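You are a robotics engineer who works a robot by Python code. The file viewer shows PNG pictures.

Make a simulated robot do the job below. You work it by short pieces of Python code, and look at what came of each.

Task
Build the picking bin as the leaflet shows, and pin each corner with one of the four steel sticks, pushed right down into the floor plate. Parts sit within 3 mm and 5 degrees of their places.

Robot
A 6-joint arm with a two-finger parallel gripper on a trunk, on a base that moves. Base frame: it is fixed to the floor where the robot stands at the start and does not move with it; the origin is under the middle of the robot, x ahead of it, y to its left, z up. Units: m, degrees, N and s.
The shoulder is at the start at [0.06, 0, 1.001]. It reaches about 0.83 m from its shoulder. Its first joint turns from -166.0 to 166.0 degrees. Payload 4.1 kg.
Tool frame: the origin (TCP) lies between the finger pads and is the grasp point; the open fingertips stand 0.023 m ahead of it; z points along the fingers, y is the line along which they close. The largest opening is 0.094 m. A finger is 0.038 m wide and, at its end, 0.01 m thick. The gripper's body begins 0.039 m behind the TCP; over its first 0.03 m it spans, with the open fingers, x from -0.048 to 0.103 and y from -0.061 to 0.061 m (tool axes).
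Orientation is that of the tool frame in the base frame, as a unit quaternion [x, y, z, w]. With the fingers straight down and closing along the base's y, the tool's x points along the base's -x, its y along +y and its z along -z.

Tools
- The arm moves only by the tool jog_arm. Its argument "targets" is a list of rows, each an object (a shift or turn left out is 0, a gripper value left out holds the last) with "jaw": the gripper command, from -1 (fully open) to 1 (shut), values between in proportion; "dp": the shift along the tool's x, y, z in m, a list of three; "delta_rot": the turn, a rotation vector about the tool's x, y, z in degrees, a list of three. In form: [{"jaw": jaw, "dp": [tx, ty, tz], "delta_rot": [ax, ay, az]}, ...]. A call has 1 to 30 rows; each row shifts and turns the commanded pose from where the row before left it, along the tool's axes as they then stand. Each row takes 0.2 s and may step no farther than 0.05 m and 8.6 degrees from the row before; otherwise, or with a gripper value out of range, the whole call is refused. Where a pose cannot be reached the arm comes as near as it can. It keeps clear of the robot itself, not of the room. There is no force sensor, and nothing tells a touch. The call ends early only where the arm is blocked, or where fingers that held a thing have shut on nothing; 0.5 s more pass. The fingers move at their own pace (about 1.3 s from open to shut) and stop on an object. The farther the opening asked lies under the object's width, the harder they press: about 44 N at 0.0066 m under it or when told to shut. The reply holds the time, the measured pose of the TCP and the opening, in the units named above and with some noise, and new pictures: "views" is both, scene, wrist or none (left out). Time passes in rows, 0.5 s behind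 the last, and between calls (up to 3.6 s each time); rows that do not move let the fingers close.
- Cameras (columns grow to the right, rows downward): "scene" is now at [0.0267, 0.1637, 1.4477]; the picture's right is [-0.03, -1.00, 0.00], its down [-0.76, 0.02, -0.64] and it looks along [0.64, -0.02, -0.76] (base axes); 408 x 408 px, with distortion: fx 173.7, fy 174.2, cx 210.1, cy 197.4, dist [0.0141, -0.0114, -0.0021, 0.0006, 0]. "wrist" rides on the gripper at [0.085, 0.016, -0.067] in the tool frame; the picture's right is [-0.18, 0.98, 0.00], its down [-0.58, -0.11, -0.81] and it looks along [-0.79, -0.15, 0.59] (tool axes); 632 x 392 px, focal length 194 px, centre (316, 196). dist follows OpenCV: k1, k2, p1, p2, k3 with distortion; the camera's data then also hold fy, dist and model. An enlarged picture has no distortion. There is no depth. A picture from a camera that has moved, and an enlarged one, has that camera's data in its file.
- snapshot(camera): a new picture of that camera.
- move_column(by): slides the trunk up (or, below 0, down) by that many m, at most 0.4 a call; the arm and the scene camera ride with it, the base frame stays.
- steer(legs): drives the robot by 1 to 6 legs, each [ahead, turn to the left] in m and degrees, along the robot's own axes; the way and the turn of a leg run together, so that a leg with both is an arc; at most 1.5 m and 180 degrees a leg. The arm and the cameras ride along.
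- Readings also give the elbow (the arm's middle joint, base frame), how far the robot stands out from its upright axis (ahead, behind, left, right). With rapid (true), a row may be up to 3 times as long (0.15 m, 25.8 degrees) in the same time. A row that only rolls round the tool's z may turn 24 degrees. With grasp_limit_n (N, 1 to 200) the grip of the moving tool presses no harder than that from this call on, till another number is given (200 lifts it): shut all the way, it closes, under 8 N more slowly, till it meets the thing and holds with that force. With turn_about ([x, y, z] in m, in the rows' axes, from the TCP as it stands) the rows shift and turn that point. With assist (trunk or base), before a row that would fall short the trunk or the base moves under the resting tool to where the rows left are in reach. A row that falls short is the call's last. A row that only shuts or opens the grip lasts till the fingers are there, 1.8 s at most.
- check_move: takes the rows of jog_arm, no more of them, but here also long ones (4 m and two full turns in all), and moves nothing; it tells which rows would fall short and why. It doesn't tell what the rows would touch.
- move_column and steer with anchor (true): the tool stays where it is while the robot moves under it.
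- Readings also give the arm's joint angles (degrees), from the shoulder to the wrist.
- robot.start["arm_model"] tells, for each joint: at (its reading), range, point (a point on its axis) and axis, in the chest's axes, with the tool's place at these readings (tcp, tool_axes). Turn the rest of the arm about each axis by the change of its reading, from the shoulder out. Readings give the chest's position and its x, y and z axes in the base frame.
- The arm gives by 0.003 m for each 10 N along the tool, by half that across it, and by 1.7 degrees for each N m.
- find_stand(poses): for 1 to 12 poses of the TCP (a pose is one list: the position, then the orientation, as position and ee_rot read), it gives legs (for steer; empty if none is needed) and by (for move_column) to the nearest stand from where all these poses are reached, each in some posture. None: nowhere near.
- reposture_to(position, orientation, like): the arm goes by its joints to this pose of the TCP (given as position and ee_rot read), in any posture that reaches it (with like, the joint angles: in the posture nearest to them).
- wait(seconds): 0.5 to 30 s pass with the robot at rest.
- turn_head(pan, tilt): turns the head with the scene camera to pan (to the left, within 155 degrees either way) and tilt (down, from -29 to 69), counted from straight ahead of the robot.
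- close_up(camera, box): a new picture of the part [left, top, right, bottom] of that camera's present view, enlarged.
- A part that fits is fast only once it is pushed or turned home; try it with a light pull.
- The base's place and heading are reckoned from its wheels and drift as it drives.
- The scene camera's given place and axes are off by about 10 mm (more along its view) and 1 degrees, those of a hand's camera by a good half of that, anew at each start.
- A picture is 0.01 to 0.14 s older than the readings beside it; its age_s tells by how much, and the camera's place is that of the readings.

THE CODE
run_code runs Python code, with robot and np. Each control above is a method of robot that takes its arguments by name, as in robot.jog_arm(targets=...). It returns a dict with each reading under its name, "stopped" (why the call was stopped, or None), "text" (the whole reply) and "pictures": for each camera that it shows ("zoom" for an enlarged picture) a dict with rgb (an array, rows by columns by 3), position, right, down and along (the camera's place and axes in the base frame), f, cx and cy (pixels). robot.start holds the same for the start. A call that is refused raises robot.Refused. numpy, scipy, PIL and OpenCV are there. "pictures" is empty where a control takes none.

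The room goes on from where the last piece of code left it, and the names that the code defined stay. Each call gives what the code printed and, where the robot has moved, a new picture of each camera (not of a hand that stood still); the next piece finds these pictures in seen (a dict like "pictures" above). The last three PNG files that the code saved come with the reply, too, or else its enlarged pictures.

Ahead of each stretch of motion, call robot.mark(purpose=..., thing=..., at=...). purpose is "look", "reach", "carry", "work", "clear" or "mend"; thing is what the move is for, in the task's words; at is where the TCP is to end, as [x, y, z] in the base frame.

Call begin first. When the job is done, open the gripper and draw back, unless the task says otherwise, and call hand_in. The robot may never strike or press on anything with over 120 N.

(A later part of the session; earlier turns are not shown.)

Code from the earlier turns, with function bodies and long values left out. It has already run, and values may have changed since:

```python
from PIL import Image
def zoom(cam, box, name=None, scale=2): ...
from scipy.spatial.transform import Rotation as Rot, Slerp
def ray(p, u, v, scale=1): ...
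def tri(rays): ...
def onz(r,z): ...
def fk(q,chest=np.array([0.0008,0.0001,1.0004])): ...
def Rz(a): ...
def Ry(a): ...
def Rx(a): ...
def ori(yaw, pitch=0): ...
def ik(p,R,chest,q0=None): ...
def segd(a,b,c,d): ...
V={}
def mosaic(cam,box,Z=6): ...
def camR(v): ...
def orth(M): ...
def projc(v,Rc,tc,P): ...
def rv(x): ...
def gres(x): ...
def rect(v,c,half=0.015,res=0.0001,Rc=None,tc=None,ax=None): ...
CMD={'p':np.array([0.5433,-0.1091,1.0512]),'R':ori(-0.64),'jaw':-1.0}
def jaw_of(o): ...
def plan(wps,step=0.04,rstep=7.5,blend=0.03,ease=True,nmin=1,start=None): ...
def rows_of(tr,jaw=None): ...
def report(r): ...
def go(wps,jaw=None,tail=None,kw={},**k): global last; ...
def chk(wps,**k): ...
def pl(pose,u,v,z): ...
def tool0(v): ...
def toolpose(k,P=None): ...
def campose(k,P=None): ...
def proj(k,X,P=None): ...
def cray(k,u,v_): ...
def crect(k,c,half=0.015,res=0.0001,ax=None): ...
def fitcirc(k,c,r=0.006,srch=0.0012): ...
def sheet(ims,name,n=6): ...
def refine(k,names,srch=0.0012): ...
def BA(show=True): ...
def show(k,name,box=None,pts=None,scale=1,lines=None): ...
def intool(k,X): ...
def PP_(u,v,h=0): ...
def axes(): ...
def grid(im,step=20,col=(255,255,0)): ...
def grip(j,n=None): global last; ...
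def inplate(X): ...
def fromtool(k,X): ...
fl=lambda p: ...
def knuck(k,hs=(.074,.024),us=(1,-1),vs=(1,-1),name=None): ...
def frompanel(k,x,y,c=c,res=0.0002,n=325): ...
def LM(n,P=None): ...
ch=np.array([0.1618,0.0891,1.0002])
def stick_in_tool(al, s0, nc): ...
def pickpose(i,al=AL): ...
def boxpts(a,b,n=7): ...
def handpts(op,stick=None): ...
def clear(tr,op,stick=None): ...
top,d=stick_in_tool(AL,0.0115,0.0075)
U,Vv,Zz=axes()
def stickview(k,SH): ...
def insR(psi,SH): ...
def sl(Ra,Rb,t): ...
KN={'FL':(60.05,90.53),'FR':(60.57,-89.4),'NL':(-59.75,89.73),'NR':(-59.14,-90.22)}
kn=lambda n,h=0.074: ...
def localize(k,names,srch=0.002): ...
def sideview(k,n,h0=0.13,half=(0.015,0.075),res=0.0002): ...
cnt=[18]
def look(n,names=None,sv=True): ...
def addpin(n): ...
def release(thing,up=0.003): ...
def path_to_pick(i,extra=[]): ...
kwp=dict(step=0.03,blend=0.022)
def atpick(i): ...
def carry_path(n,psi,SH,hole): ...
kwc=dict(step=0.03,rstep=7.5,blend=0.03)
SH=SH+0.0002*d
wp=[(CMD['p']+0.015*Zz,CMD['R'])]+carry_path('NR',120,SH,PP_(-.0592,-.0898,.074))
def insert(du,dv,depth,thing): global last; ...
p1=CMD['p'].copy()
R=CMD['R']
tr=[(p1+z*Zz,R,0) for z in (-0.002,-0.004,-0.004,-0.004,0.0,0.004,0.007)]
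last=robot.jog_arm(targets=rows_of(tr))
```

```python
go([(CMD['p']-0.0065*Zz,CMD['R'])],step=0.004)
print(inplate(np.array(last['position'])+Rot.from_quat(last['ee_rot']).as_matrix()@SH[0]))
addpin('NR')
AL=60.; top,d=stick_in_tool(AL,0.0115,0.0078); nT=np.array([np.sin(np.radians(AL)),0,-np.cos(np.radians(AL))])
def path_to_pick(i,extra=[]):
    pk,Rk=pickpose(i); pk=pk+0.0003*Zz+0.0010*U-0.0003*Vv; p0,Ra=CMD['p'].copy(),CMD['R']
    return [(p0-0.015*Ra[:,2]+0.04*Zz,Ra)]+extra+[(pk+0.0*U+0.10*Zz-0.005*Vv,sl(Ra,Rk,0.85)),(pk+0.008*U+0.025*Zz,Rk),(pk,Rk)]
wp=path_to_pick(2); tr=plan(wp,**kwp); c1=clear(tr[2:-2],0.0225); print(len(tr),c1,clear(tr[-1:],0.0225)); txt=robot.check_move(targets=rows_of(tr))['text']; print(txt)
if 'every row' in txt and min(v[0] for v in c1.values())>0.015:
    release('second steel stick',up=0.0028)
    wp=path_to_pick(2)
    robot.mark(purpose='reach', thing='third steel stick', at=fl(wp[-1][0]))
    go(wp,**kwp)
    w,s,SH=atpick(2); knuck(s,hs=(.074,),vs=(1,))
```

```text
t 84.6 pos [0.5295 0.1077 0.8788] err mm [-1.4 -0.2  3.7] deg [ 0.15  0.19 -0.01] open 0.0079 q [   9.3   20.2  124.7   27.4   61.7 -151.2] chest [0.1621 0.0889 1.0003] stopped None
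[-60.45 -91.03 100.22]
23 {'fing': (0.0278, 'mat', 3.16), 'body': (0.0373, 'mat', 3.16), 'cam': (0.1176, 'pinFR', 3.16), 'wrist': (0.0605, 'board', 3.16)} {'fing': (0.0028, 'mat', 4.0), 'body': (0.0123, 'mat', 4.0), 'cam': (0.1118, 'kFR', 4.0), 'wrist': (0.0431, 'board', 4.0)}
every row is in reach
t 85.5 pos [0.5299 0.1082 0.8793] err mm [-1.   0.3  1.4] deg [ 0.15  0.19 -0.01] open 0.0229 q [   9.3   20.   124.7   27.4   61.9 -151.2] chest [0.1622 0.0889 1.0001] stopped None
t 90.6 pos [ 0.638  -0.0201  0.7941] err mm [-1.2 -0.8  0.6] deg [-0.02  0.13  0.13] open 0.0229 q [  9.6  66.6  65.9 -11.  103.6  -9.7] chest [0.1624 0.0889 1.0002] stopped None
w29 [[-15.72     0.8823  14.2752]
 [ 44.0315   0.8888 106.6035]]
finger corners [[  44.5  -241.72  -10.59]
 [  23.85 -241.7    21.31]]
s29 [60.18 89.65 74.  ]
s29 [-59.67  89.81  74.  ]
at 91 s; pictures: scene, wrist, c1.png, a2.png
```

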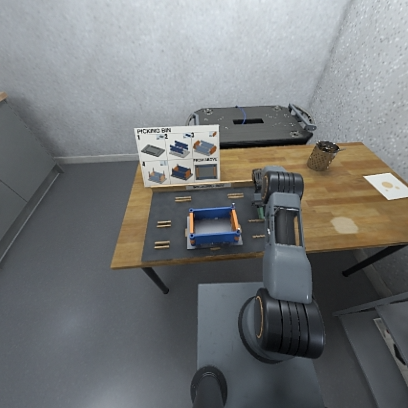

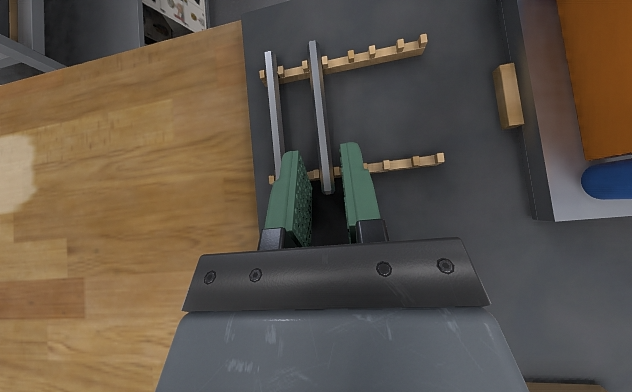

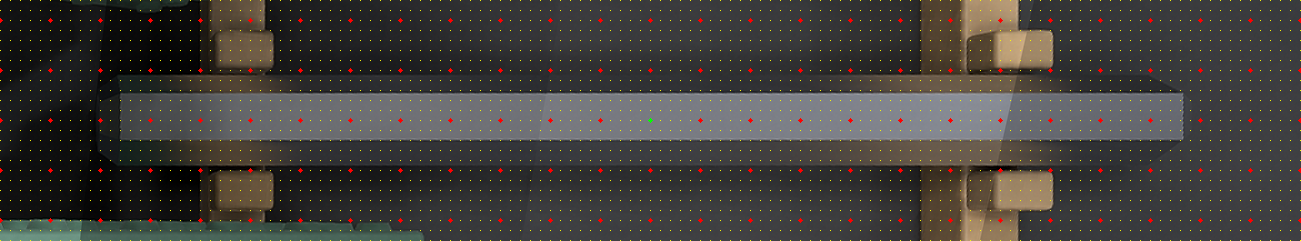

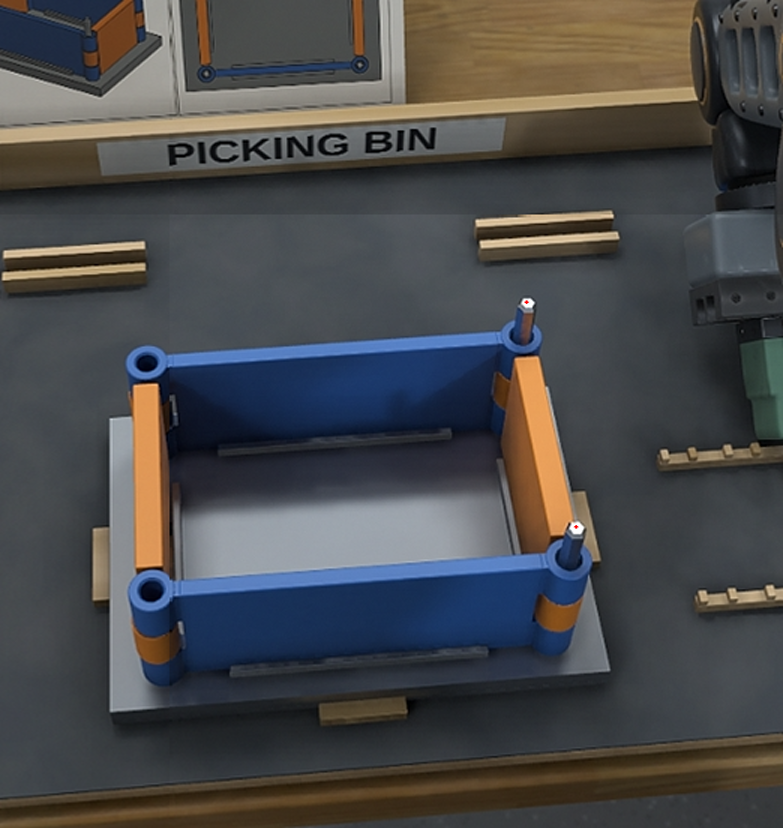

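```python
AL=57.; top,d=stick_in_tool(AL,0.0112,0.0078); nT=np.array([np.sin(np.radians(AL)),0,-np.cos(np.radians(AL))])
grip(1)
SH[:,1]=0
cnt[0]+=1; w='w%d'%cnt[0]; V[w]=mosaic('wrist',[260,0,365,260]); Image.fromarray(stickview(w,SH)).save('c1.png')
def carry_left(psi,SH,hole):
    Ri=insR(psi,SH); ph=hole+0.007*Zz-Ri@SH[1]; p0=CMD['p'].copy(); Rk=CMD['R']
    return [(p0+0.015*Zz,Rk),(p0+0.02*Vv-0.01*U+0.18*Zz,sl(Rk,Ri,0.36)),(ph+0.055*Zz-0.06*Vv,sl(Rk,Ri,0.93)),(ph+0.025*Zz,Ri),(ph,Ri)]
wp=carry_left(120,SH,PP_(.0604,.0898,.074))
tr=plan(wp,**kwc); print(len(tr),clear(tr[2:-2],0.008,(SH[0],(SH[1]-SH[0])/.11))); chk(wp,**kwc)
print(np.array([inplate(p+R@SH[1]) for p,R,s in tr]).round().tolist())
print(ik(wp[-1][0]-0.095*Zz,wp[-1][1],ch,np.array([15,13,0,130,40,60,-140.])), clear([(wp[-1][0]-0.091*Zz,wp[-1][1],0)],0.008))
```

```text
t 91.5 pos [ 0.638  -0.0201  0.7941] err mm [-1.2 -0.8  0.6] deg [-0.02  0.13  0.13] open 0.0078 q [  9.6  66.6  65.9 -11.  103.7  -9.6] chest [0.1623 0.0889 1.0002] stopped None
23 {'fing': (0.0561, 'mat', 1.25), 'body': (0.0663, 'mat', 1.25), 'cam': (0.1097, 'pinFR', 4.09), 'wrist': (0.095, 'board', 1.25), 'stick': (0.0299, 'kFL', 4.09)}
23 every row is in reach
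[[-59.0, -241.0, 8.0], [-59.0, -244.0, 24.0], [-58.0, -248.0, 42.0], [-57.0, -252.0, 60.0], [-55.0, -254.0, 77.0], [-52.0, -256.0, 94.0], [-48.0, -256.0, 111.0], [-43.0, -252.0, 125.0], [-35.0, -238.0, 129.0], [-26.0, -216.0, 127.0], [-17.0, -194.0, 125.0], [-7.0, -170.0, 124.0], [2.0, -145.0, 123.0], [12.0, -120.0, 123.0], [22.0, -92.0, 124.0], [31.0, -65.0, 126.0], [40.0, -37.0, 128.0], [48.0, -8.0, 132.0], [55.0, 26.0, 130.0], [58.0, 59.0, 119.0], [60.0, 85.0, 106.0], [60.0, 90.0, 90.0], [60.0, 90.0, 81.0]]
(array([ -14.6804,   37.0737,    0.    ,   95.9844,   35.4452,   63.1432, -128.7554]), np.float64(2.1487008311453263e-12)) {'fing': (0.0, 'far', 0.0), 'body': (0.0459, 'far', 0.0), 'cam': (0.0336, 'far', 0.0), 'wrist': (0.0934, 'pinFR', 0.0)}
at 92 s; pictures: scene, wrist, c1.png
```

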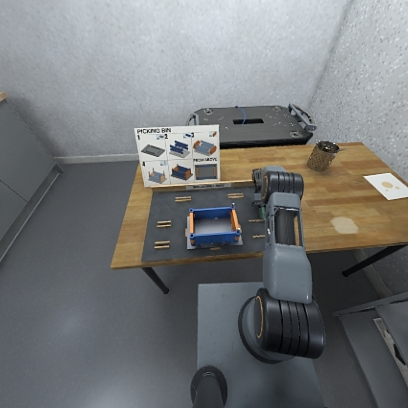

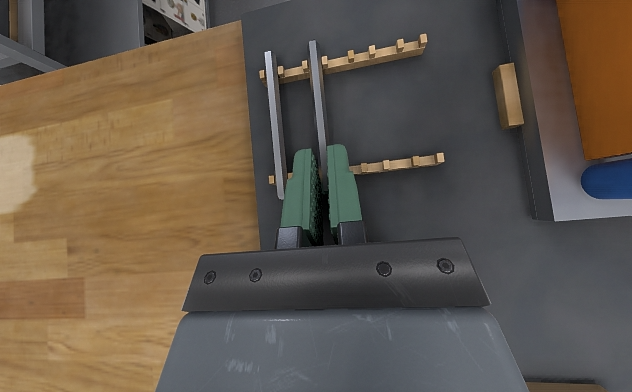

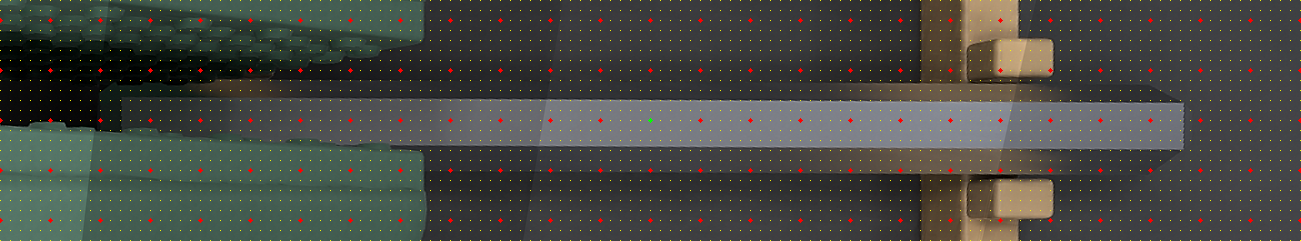

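```python
SH[1]+=0.0003*nT; SH[1,1]=0.0006
wp=carry_left(120,SH,PP_(.0604,.0895,.074))
robot.mark(purpose='carry', thing='third steel stick', at=fl(wp[-1][0]))
go(wp,**kwc)
w,s=look('FL',['FL','NL'])
```

```text
t 96.5 pos [0.641  0.2933 0.9706] err mm [-1.1 -0.2  0.3] deg [-0.19  0.19  0.04] open 0.0078 q [ -15.3   27.8   92.8   32.9   73.5 -121.5] chest [0.1625 0.089  1.0002] stopped None
loc w31 [-0.5   0.42  0.39  1.1   1.17 -0.71] [ 0.6  0.3 -0.4  0. ]
w31 stick top, tip [[ 59.42  89.57 191.51]
 [ 58.83  89.55  81.53]]
at 97 s; pictures: scene, wrist, c1.png
```

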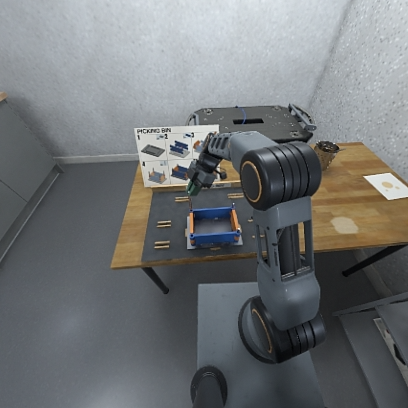

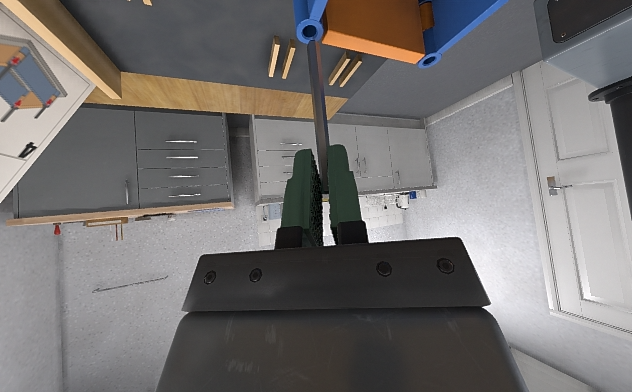

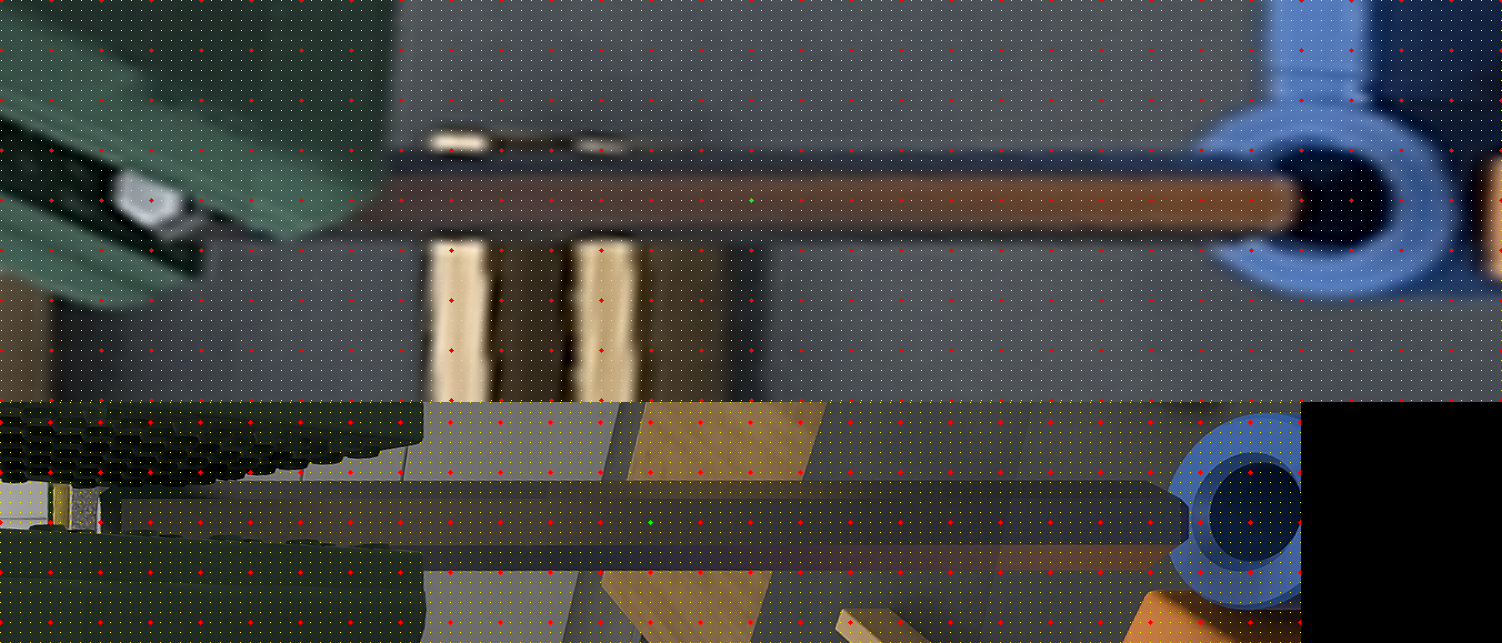

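```python
def insert(du,dv,depth,thing,dR=np.eye(3)):
    global last
    robot.mark(purpose='work', thing=thing, at=fl(CMD['p']-(depth-0.004)*Zz))
    p1=CMD['p']+du*U+dv*Vv; R=dR@CMD['R']
    zs=[0.003,0.008,0.015]; z=0.015
    rest=depth-0.012-z; n=int(np.ceil(rest/0.0085)); zs+=list(z+rest*np.arange(1,n+1)/n)+[depth-0.007,depth-0.003,depth]
    tr=[(p1-z*Zz,R,0) for z in zs]
    last=robot.jog_arm(targets=rows_of(tr)); CMD['p']=tr[-1][0].copy(); CMD['R']=R; report(last)
insert(0.0008,0.0001,0.095,'third steel stick',Ry(-0.22))
w,s=look('FL')
```

```text
t 99.5 pos [0.6421 0.2933 0.8791] err mm [-0.8 -0.4  3.8] deg [-0.09  0.07  0.1 ] open 0.0078 q [ -15.3   36.5   96.4   35.7   63.  -129.1] chest [0.162  0.0888 1.0003] stopped None
w32 stick top, tip [[ 60.63  89.49  99.57]
 [ 60.97  89.36 -10.41]]
at 100 s; pictures: scene, wrist, c1.png
```

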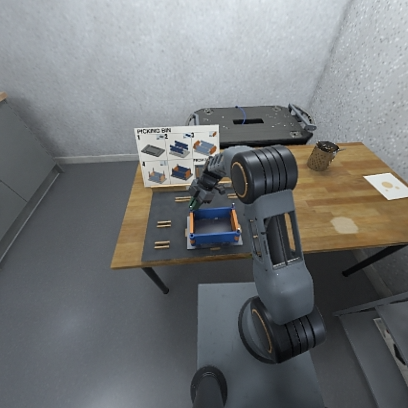

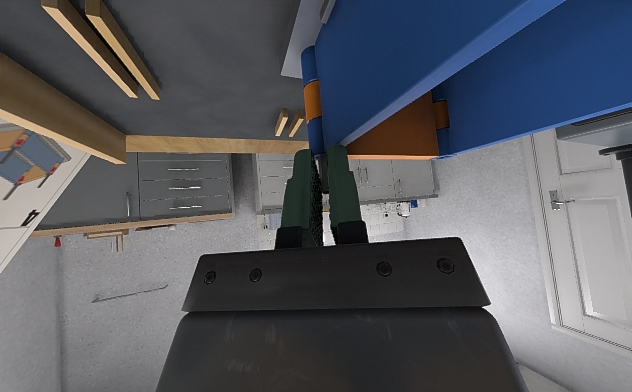

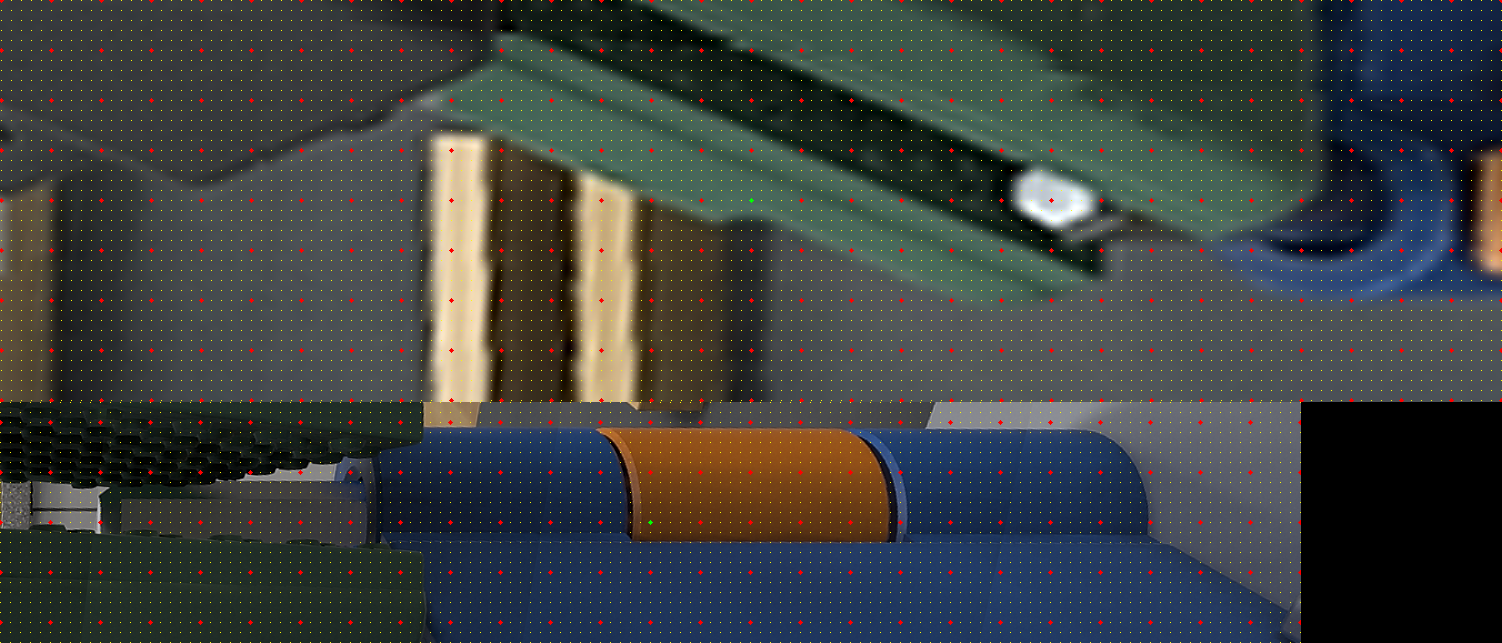

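```python
addpin('FL')
def p4():
    pk,Rk=pickpose(3); pk=pk+0.0003*Zz+0.0012*U+0.0001*Vv; p0,Ra=CMD['p'].copy(),CMD['R']
    return [(p0-0.015*Ra[:,2]+0.055*Zz,Ra),(pk+0.13*Zz+0.01*Vv,sl(Ra,Rk,0.83)),(pk+0.008*U+0.025*Zz,Rk),(pk,Rk)]
wp=p4(); tr=plan(wp,**kwp); c1=clear(tr[2:-2],0.0225); print(len(tr),c1,clear(tr[-1:],0.0225)); txt=robot.check_move(targets=rows_of(tr))['text']; print(txt)
if 'every row' in txt and min(v[0] for v in c1.values())>0.018:
    release('third steel stick',up=0.0034)
    wp=p4()
    robot.mark(purpose='reach', thing='fourth steel stick', at=fl(wp[-1][0]))
    go(wp,**kwp)
    w,s,SH=atpick(3); knuck(s,hs=(.074,),vs=(1,),us=(-1,))
```

```text
24 {'fing': (0.0281, 'mat', 3.19), 'body': (0.0376, 'mat', 3.19), 'cam': (0.0598, 'pinFR', 1.08), 'wrist': (0.0605, 'board', 3.19)} {'fing': (0.0032, 'mat', 4.0), 'body': (0.0126, 'mat', 4.0), 'cam': (0.1166, 'mat', 4.0), 'wrist': (0.043, 'board', 4.0)}
every row is in reach
t 100.6 pos [0.6406 0.2943 0.8806] err mm [-2.3  0.6  1.9] deg [0.08 0.14 0.04] open 0.0227 q [ -15.3   36.3   96.4   35.7   63.2 -129. ] chest [0.1623 0.089  1.0002] stopped None
t 105.8 pos [ 0.6408 -0.0533  0.7942] err mm [-0.4 -1.5  0.4] deg [ 0.02  0.13 -0.28] open 0.0227 q [ 12.8  68.2  62.5 -13.7 105.  -12.3] chest [0.1624 0.0889 1.0002] stopped None
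w33 [[-15.3174   0.633   15.8099]
 [ 44.4371   0.1916 108.1352]]
finger corners [[  46.01 -274.41  -10.1 ]
 [  25.36 -274.33   21.8 ]]
s33 [-59.59  89.63  74.  ]
at 106 s; pictures: scene, wrist, c1.png, a2.png
```

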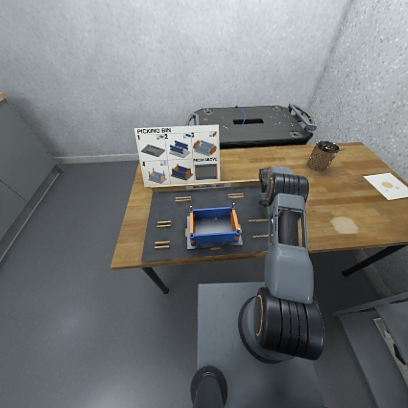

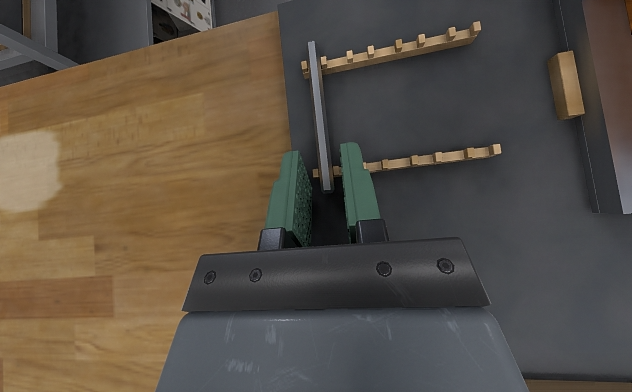

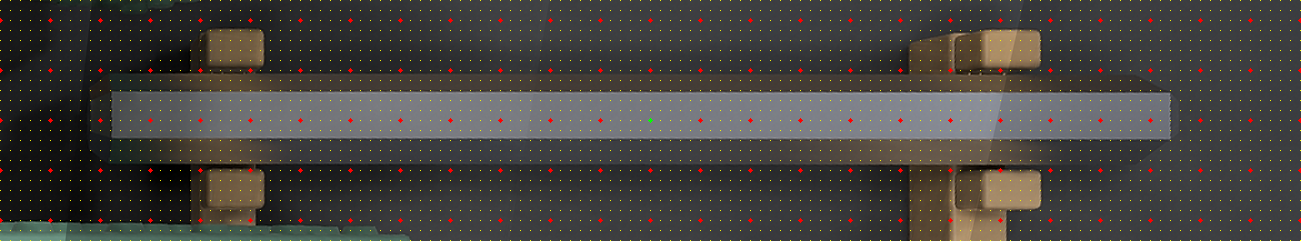

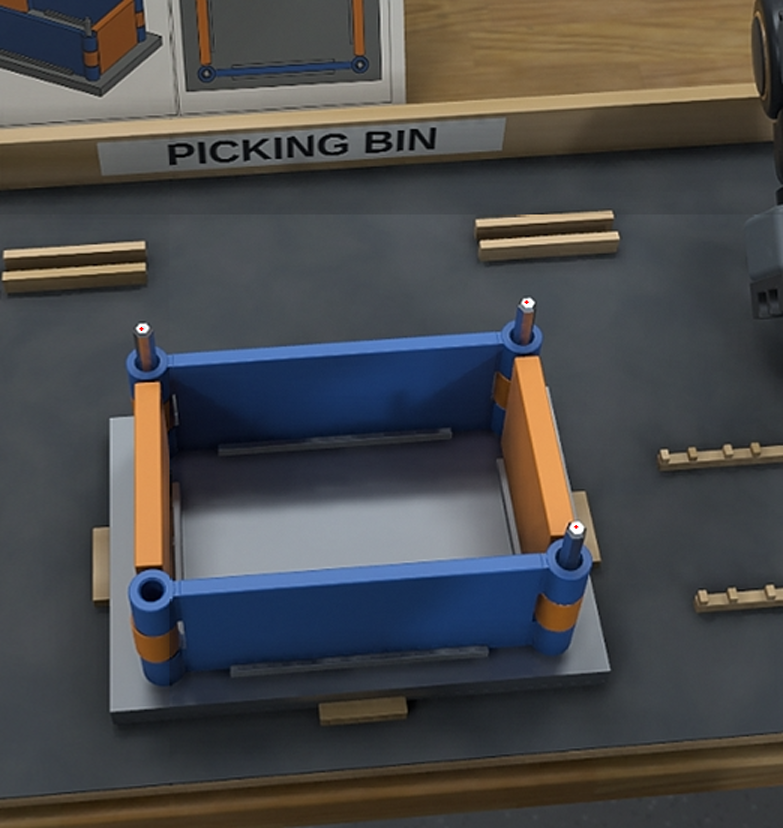

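```python
grip(1)
SH=SH-0.0009*d; SH[1]-=0.0002*nT; SH[:,1]=0
KN['NL']=(-59.59,89.63)
wp=carry_left(120,SH,PP_(-.0588,.0897,.074)); wp[1]=(wp[1][0]+0.008*Zz,wp[1][1]); wp[2]=(wp[2][0]+0.005*Zz,wp[2][1])
tr=plan(wp,**kwc); c1=clear(tr[2:-2],0.008,(SH[0],(SH[1]-SH[0])/.11)); print(len(tr),c1); txt=robot.check_move(targets=rows_of(tr))['text']; print(txt)
print(np.array([inplate(p+R@SH[1]) for p,R,s in tr]).round().tolist())
print(ik(wp[-1][0]-0.095*Zz,wp[-1][1],ch,np.array([-15,13,0,130,40,60,-140.])), clear([(wp[-1][0]-0.091*Zz,wp[-1][1],0)],0.008))
if 0.005<last['opening']<0.0105 and 'every row' in txt and min(v[0] for v in c1.values())>0.02:
    robot.mark(purpose='carry', thing='fourth steel stick', at=fl(wp[-1][0]))
    go(wp,**kwc)
    w,s=look('NL',['NL'])
```

```text
t 106.8 pos [ 0.6409 -0.0534  0.7942] err mm [-0.3 -1.6  0.4] deg [-0.03  0.13 -0.13] open 0.0077 q [ 12.8  68.2  62.4 -13.7 105.  -12.3] chest [0.1623 0.0889 1.0002] stopped None
23 {'fing': (0.0588, 'mat', 1.25), 'body': (0.0691, 'mat', 1.25), 'cam': (0.1109, 'pinNR', 4.09), 'wrist': (0.0969, 'board', 1.25), 'stick': (0.0295, 'pinNR', 2.65)}
every row is in reach
[[-59.0, -274.0, 7.0], [-59.0, -277.0, 24.0], [-58.0, -281.0, 44.0], [-57.0, -284.0, 63.0], [-54.0, -287.0, 82.0], [-51.0, -288.0, 100.0], [-48.0, -289.0, 118.0], [-45.0, -283.0, 132.0], [-45.0, -266.0, 136.0], [-47.0, -242.0, 134.0], [-48.0, -216.0, 132.0], [-50.0, -189.0, 130.0], [-51.0, -161.0, 130.0], [-53.0, -132.0, 130.0], [-55.0, -102.0, 130.0], [-57.0, -71.0, 132.0], [-59.0, -40.0, 134.0], [-62.0, -7.0, 137.0], [-63.0, 28.0, 133.0], [-61.0, 60.0, 120.0], [-59.0, 85.0, 106.0], [-59.0, 90.0, 90.0], [-59.0, 90.0, 81.0]]
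(array([ -18.5129,   21.3035,    0.    ,  123.1832,   41.4853,   52.5458, -134.7521]), np.float64(8.458035946729059e-12)) {'fing': (0.0004, 'near', 0.0), 'body': (0.0466, 'pinFL', 0.0), 'cam': (0.0349, 'near', 0.0), 'wrist': (0.0941, 'pinNR', 0.0)}
t 111.9 pos [0.522  0.288  0.9726] err mm [-1.3 -0.2  1.6] deg [ 0.01  0.08 -0.19] open 0.0077 q [ -19.2    9.1  119.7   35.6   64.9 -123.1] chest [0.1623 0.0889 1.0002] stopped None
loc w34 [ 0.02  0.1   0.08  0.25 -0.03 -0.03] [-0.   0.1]
w34 stick top, tip [[-59.84  89.57 191.86]
 [-60.01  89.62  81.88]]
at 112 s; pictures: scene, wrist, c1.png
```

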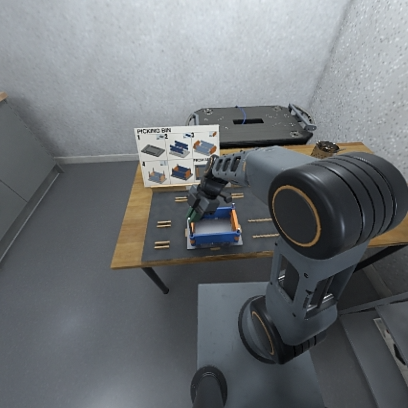

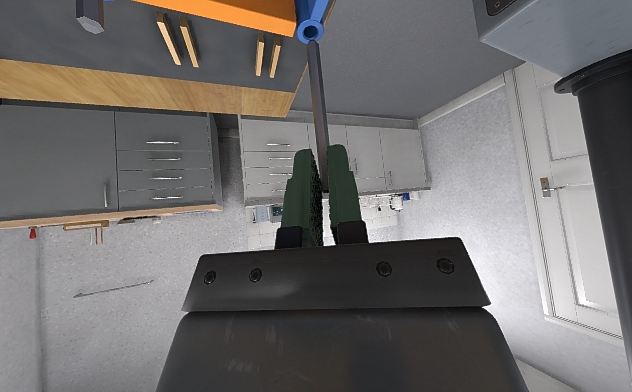

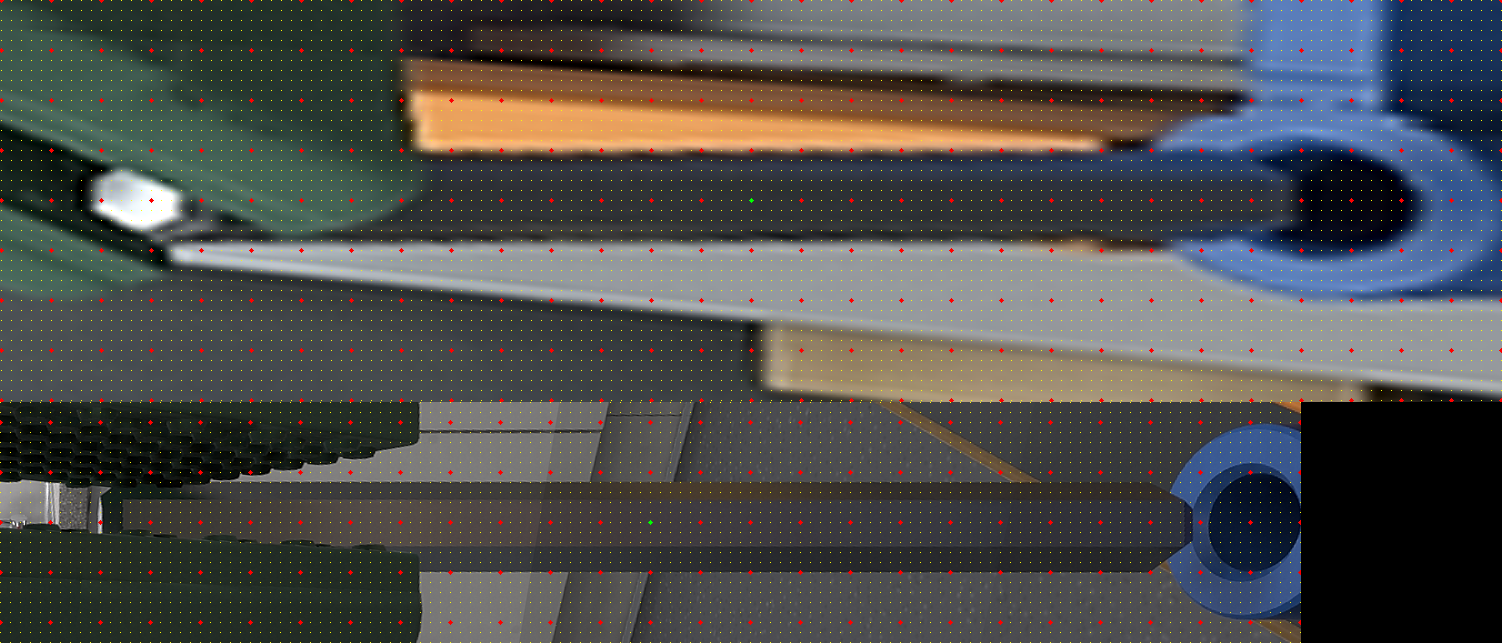

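```python
insert(0.0001,0.0003,0.0955,'fourth steel stick')
w,s=look('NL')
```

```text
t 115.1 pos [0.5228 0.2886 0.8809] err mm [-0.6  0.1  5.4] deg [ 0.09  0.17 -0.08] open 0.0077 q [ -19.3   20.8  123.4   41.6   52.9 -134.4] chest [0.162  0.0887 1.0004] stopped None
w35 stick top, tip [[-59.39  90.55 100.45]
 [-59.82  90.82  -9.53]]
at 115 s; pictures: scene, wrist, c1.png
```

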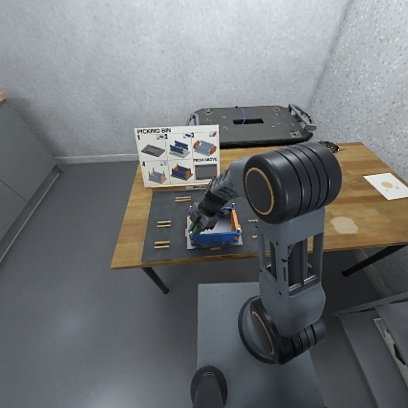

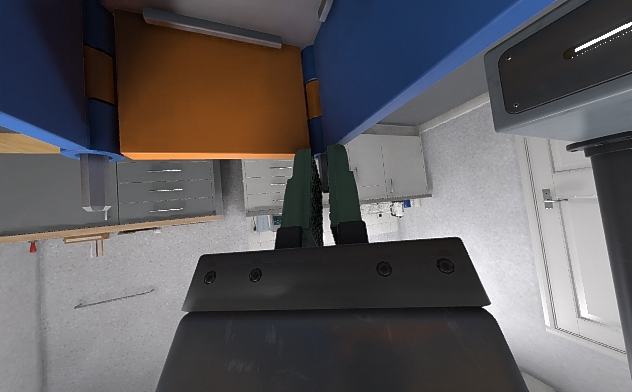

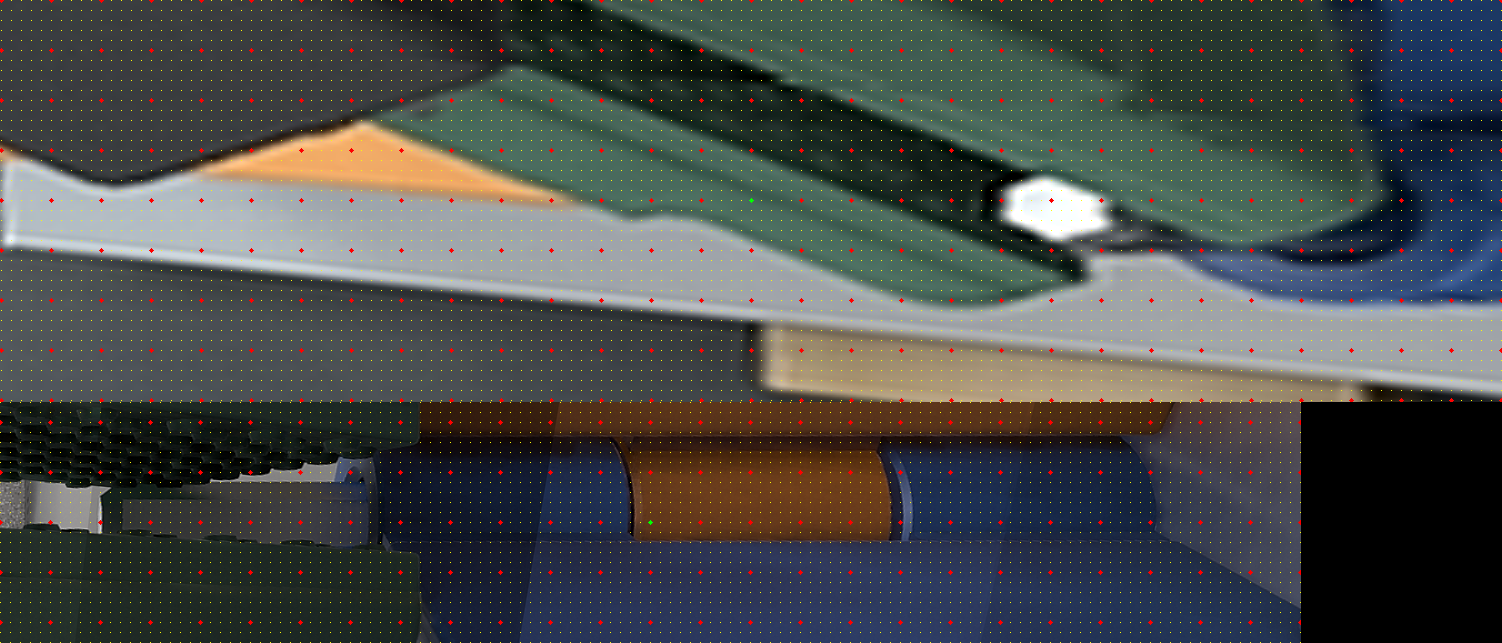

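```python
addpin('NL')
release('fourth steel stick',up=0.0036)
p0,Ra=CMD['p'].copy(),CMD['R']; pe=PP_(0.0,-0.12,0.235)
robot.mark(purpose='clear', thing='picking bin', at=fl(pe))
go([(p0-0.015*Ra[:,2]+0.06*Zz,Ra),(pe,Ra)],jaw=lambda s:-1.0 if s>0.55 else jaw_of(0.0225),step=0.03,blend=0.03)
V['wE']=mosaic('wrist',[0,0,530,200]); V['sE']=mosaic('scene',[170,180,262,262])
tops=[LM(n)+[0,0,.1] for n in KN]
show('wE','a1.png',pts=tops,scale=0.45); show('sE','a2.png',pts=tops+[LM('cNL'),LM('cNR'),LM('cFL')],scale=2)
ims=[grid(crect('sE',t,0.0075,0.00005,(-Vv,-U))) for t in tops]+[grid(crect('wE',t,0.0075,0.00005,(-Vv,-U))) for t in tops]
sheet(ims,'c1.png',4); print(list(KN))
```

```text
t 116.0 pos [0.5213 0.2897 0.8802] err mm [-2.1  1.2  1.1] deg [ 0.2  -0.31 -0.16] open 0.0229 q [ -19.3   20.3  123.7   41.7   52.6 -134.5] chest [0.1623 0.089  1.0001] stopped None
t 118.8 pos [0.5778 0.0993 1.0113] err mm [-1.8 -0.   0.4] deg [ 0.16 -0.07  0.17] open 0.0941 q [   9.2   12.6  107.3   24.    84.1 -140.1] chest [0.1623 0.089  1.0002] stopped None
['FL', 'FR', 'NL', 'NR']
at 119 s; pictures: scene, wrist, a1.png, a2.png, c1.png
```

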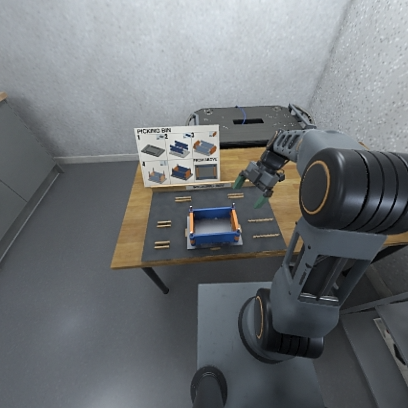

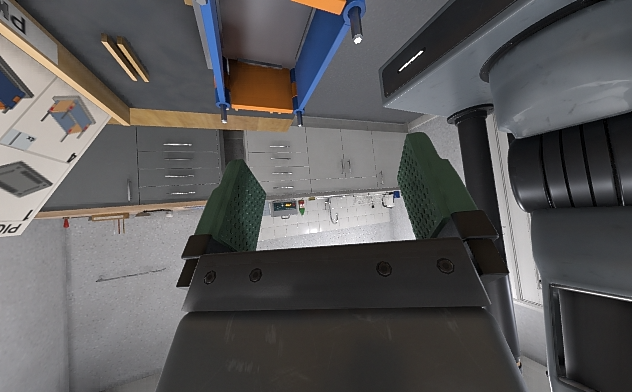

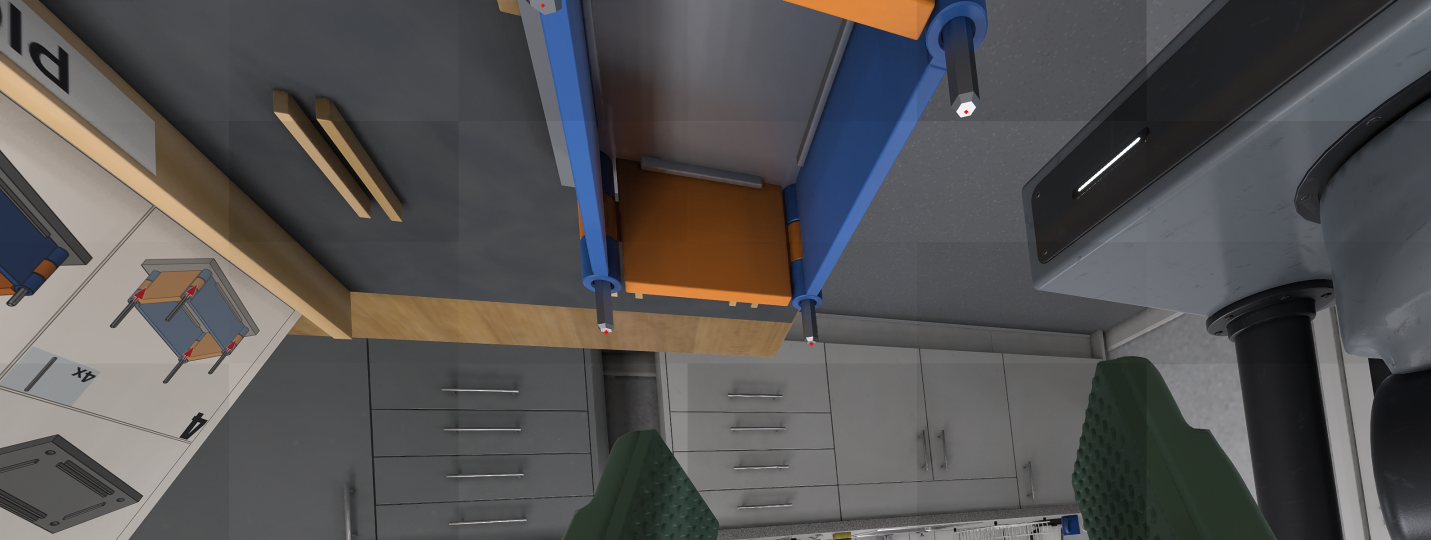

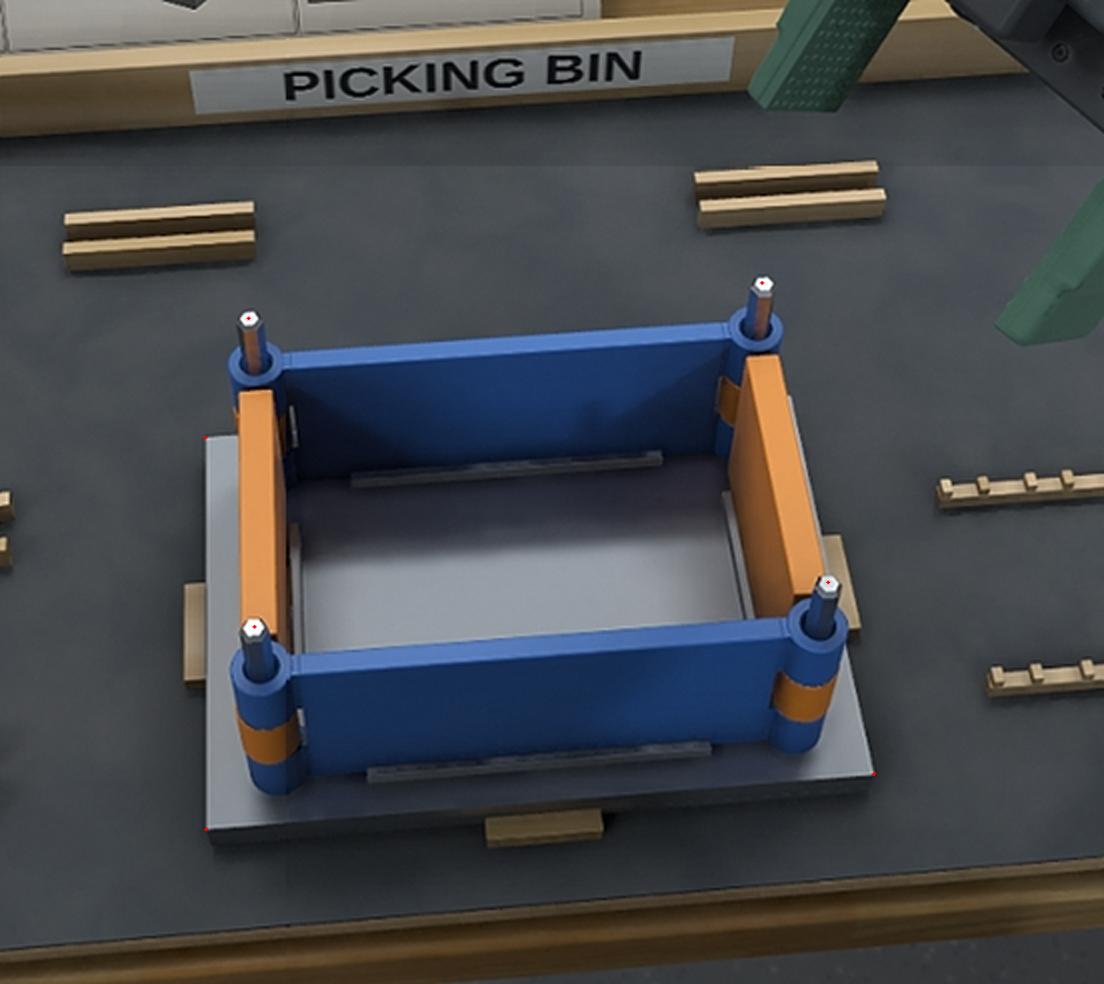

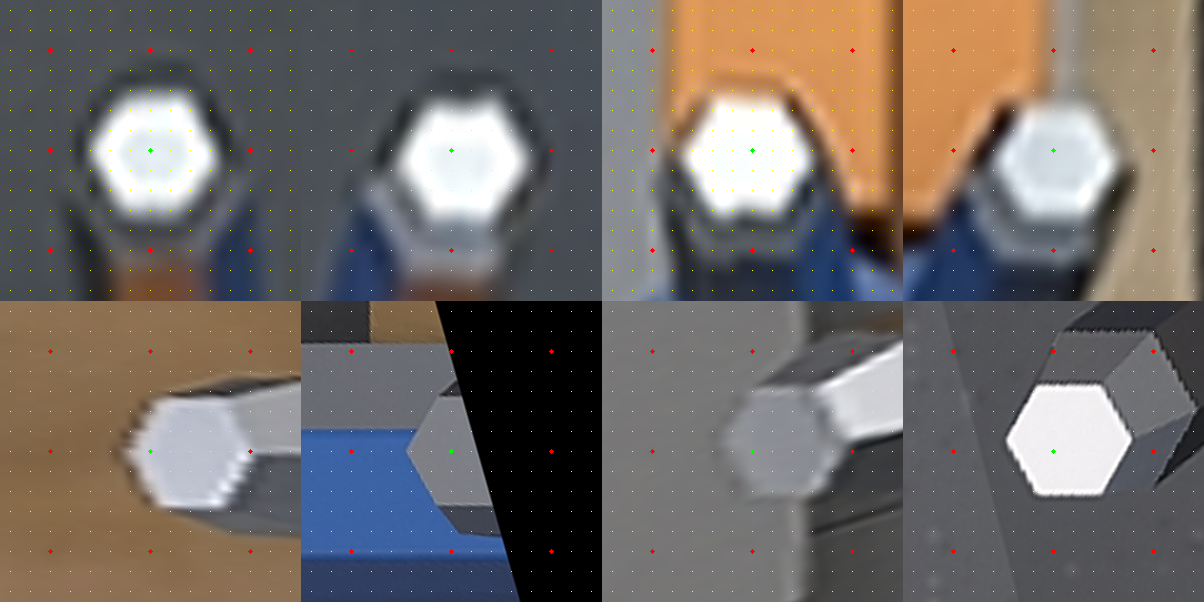

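Request:
hand_in()

```text
Handed in.
```

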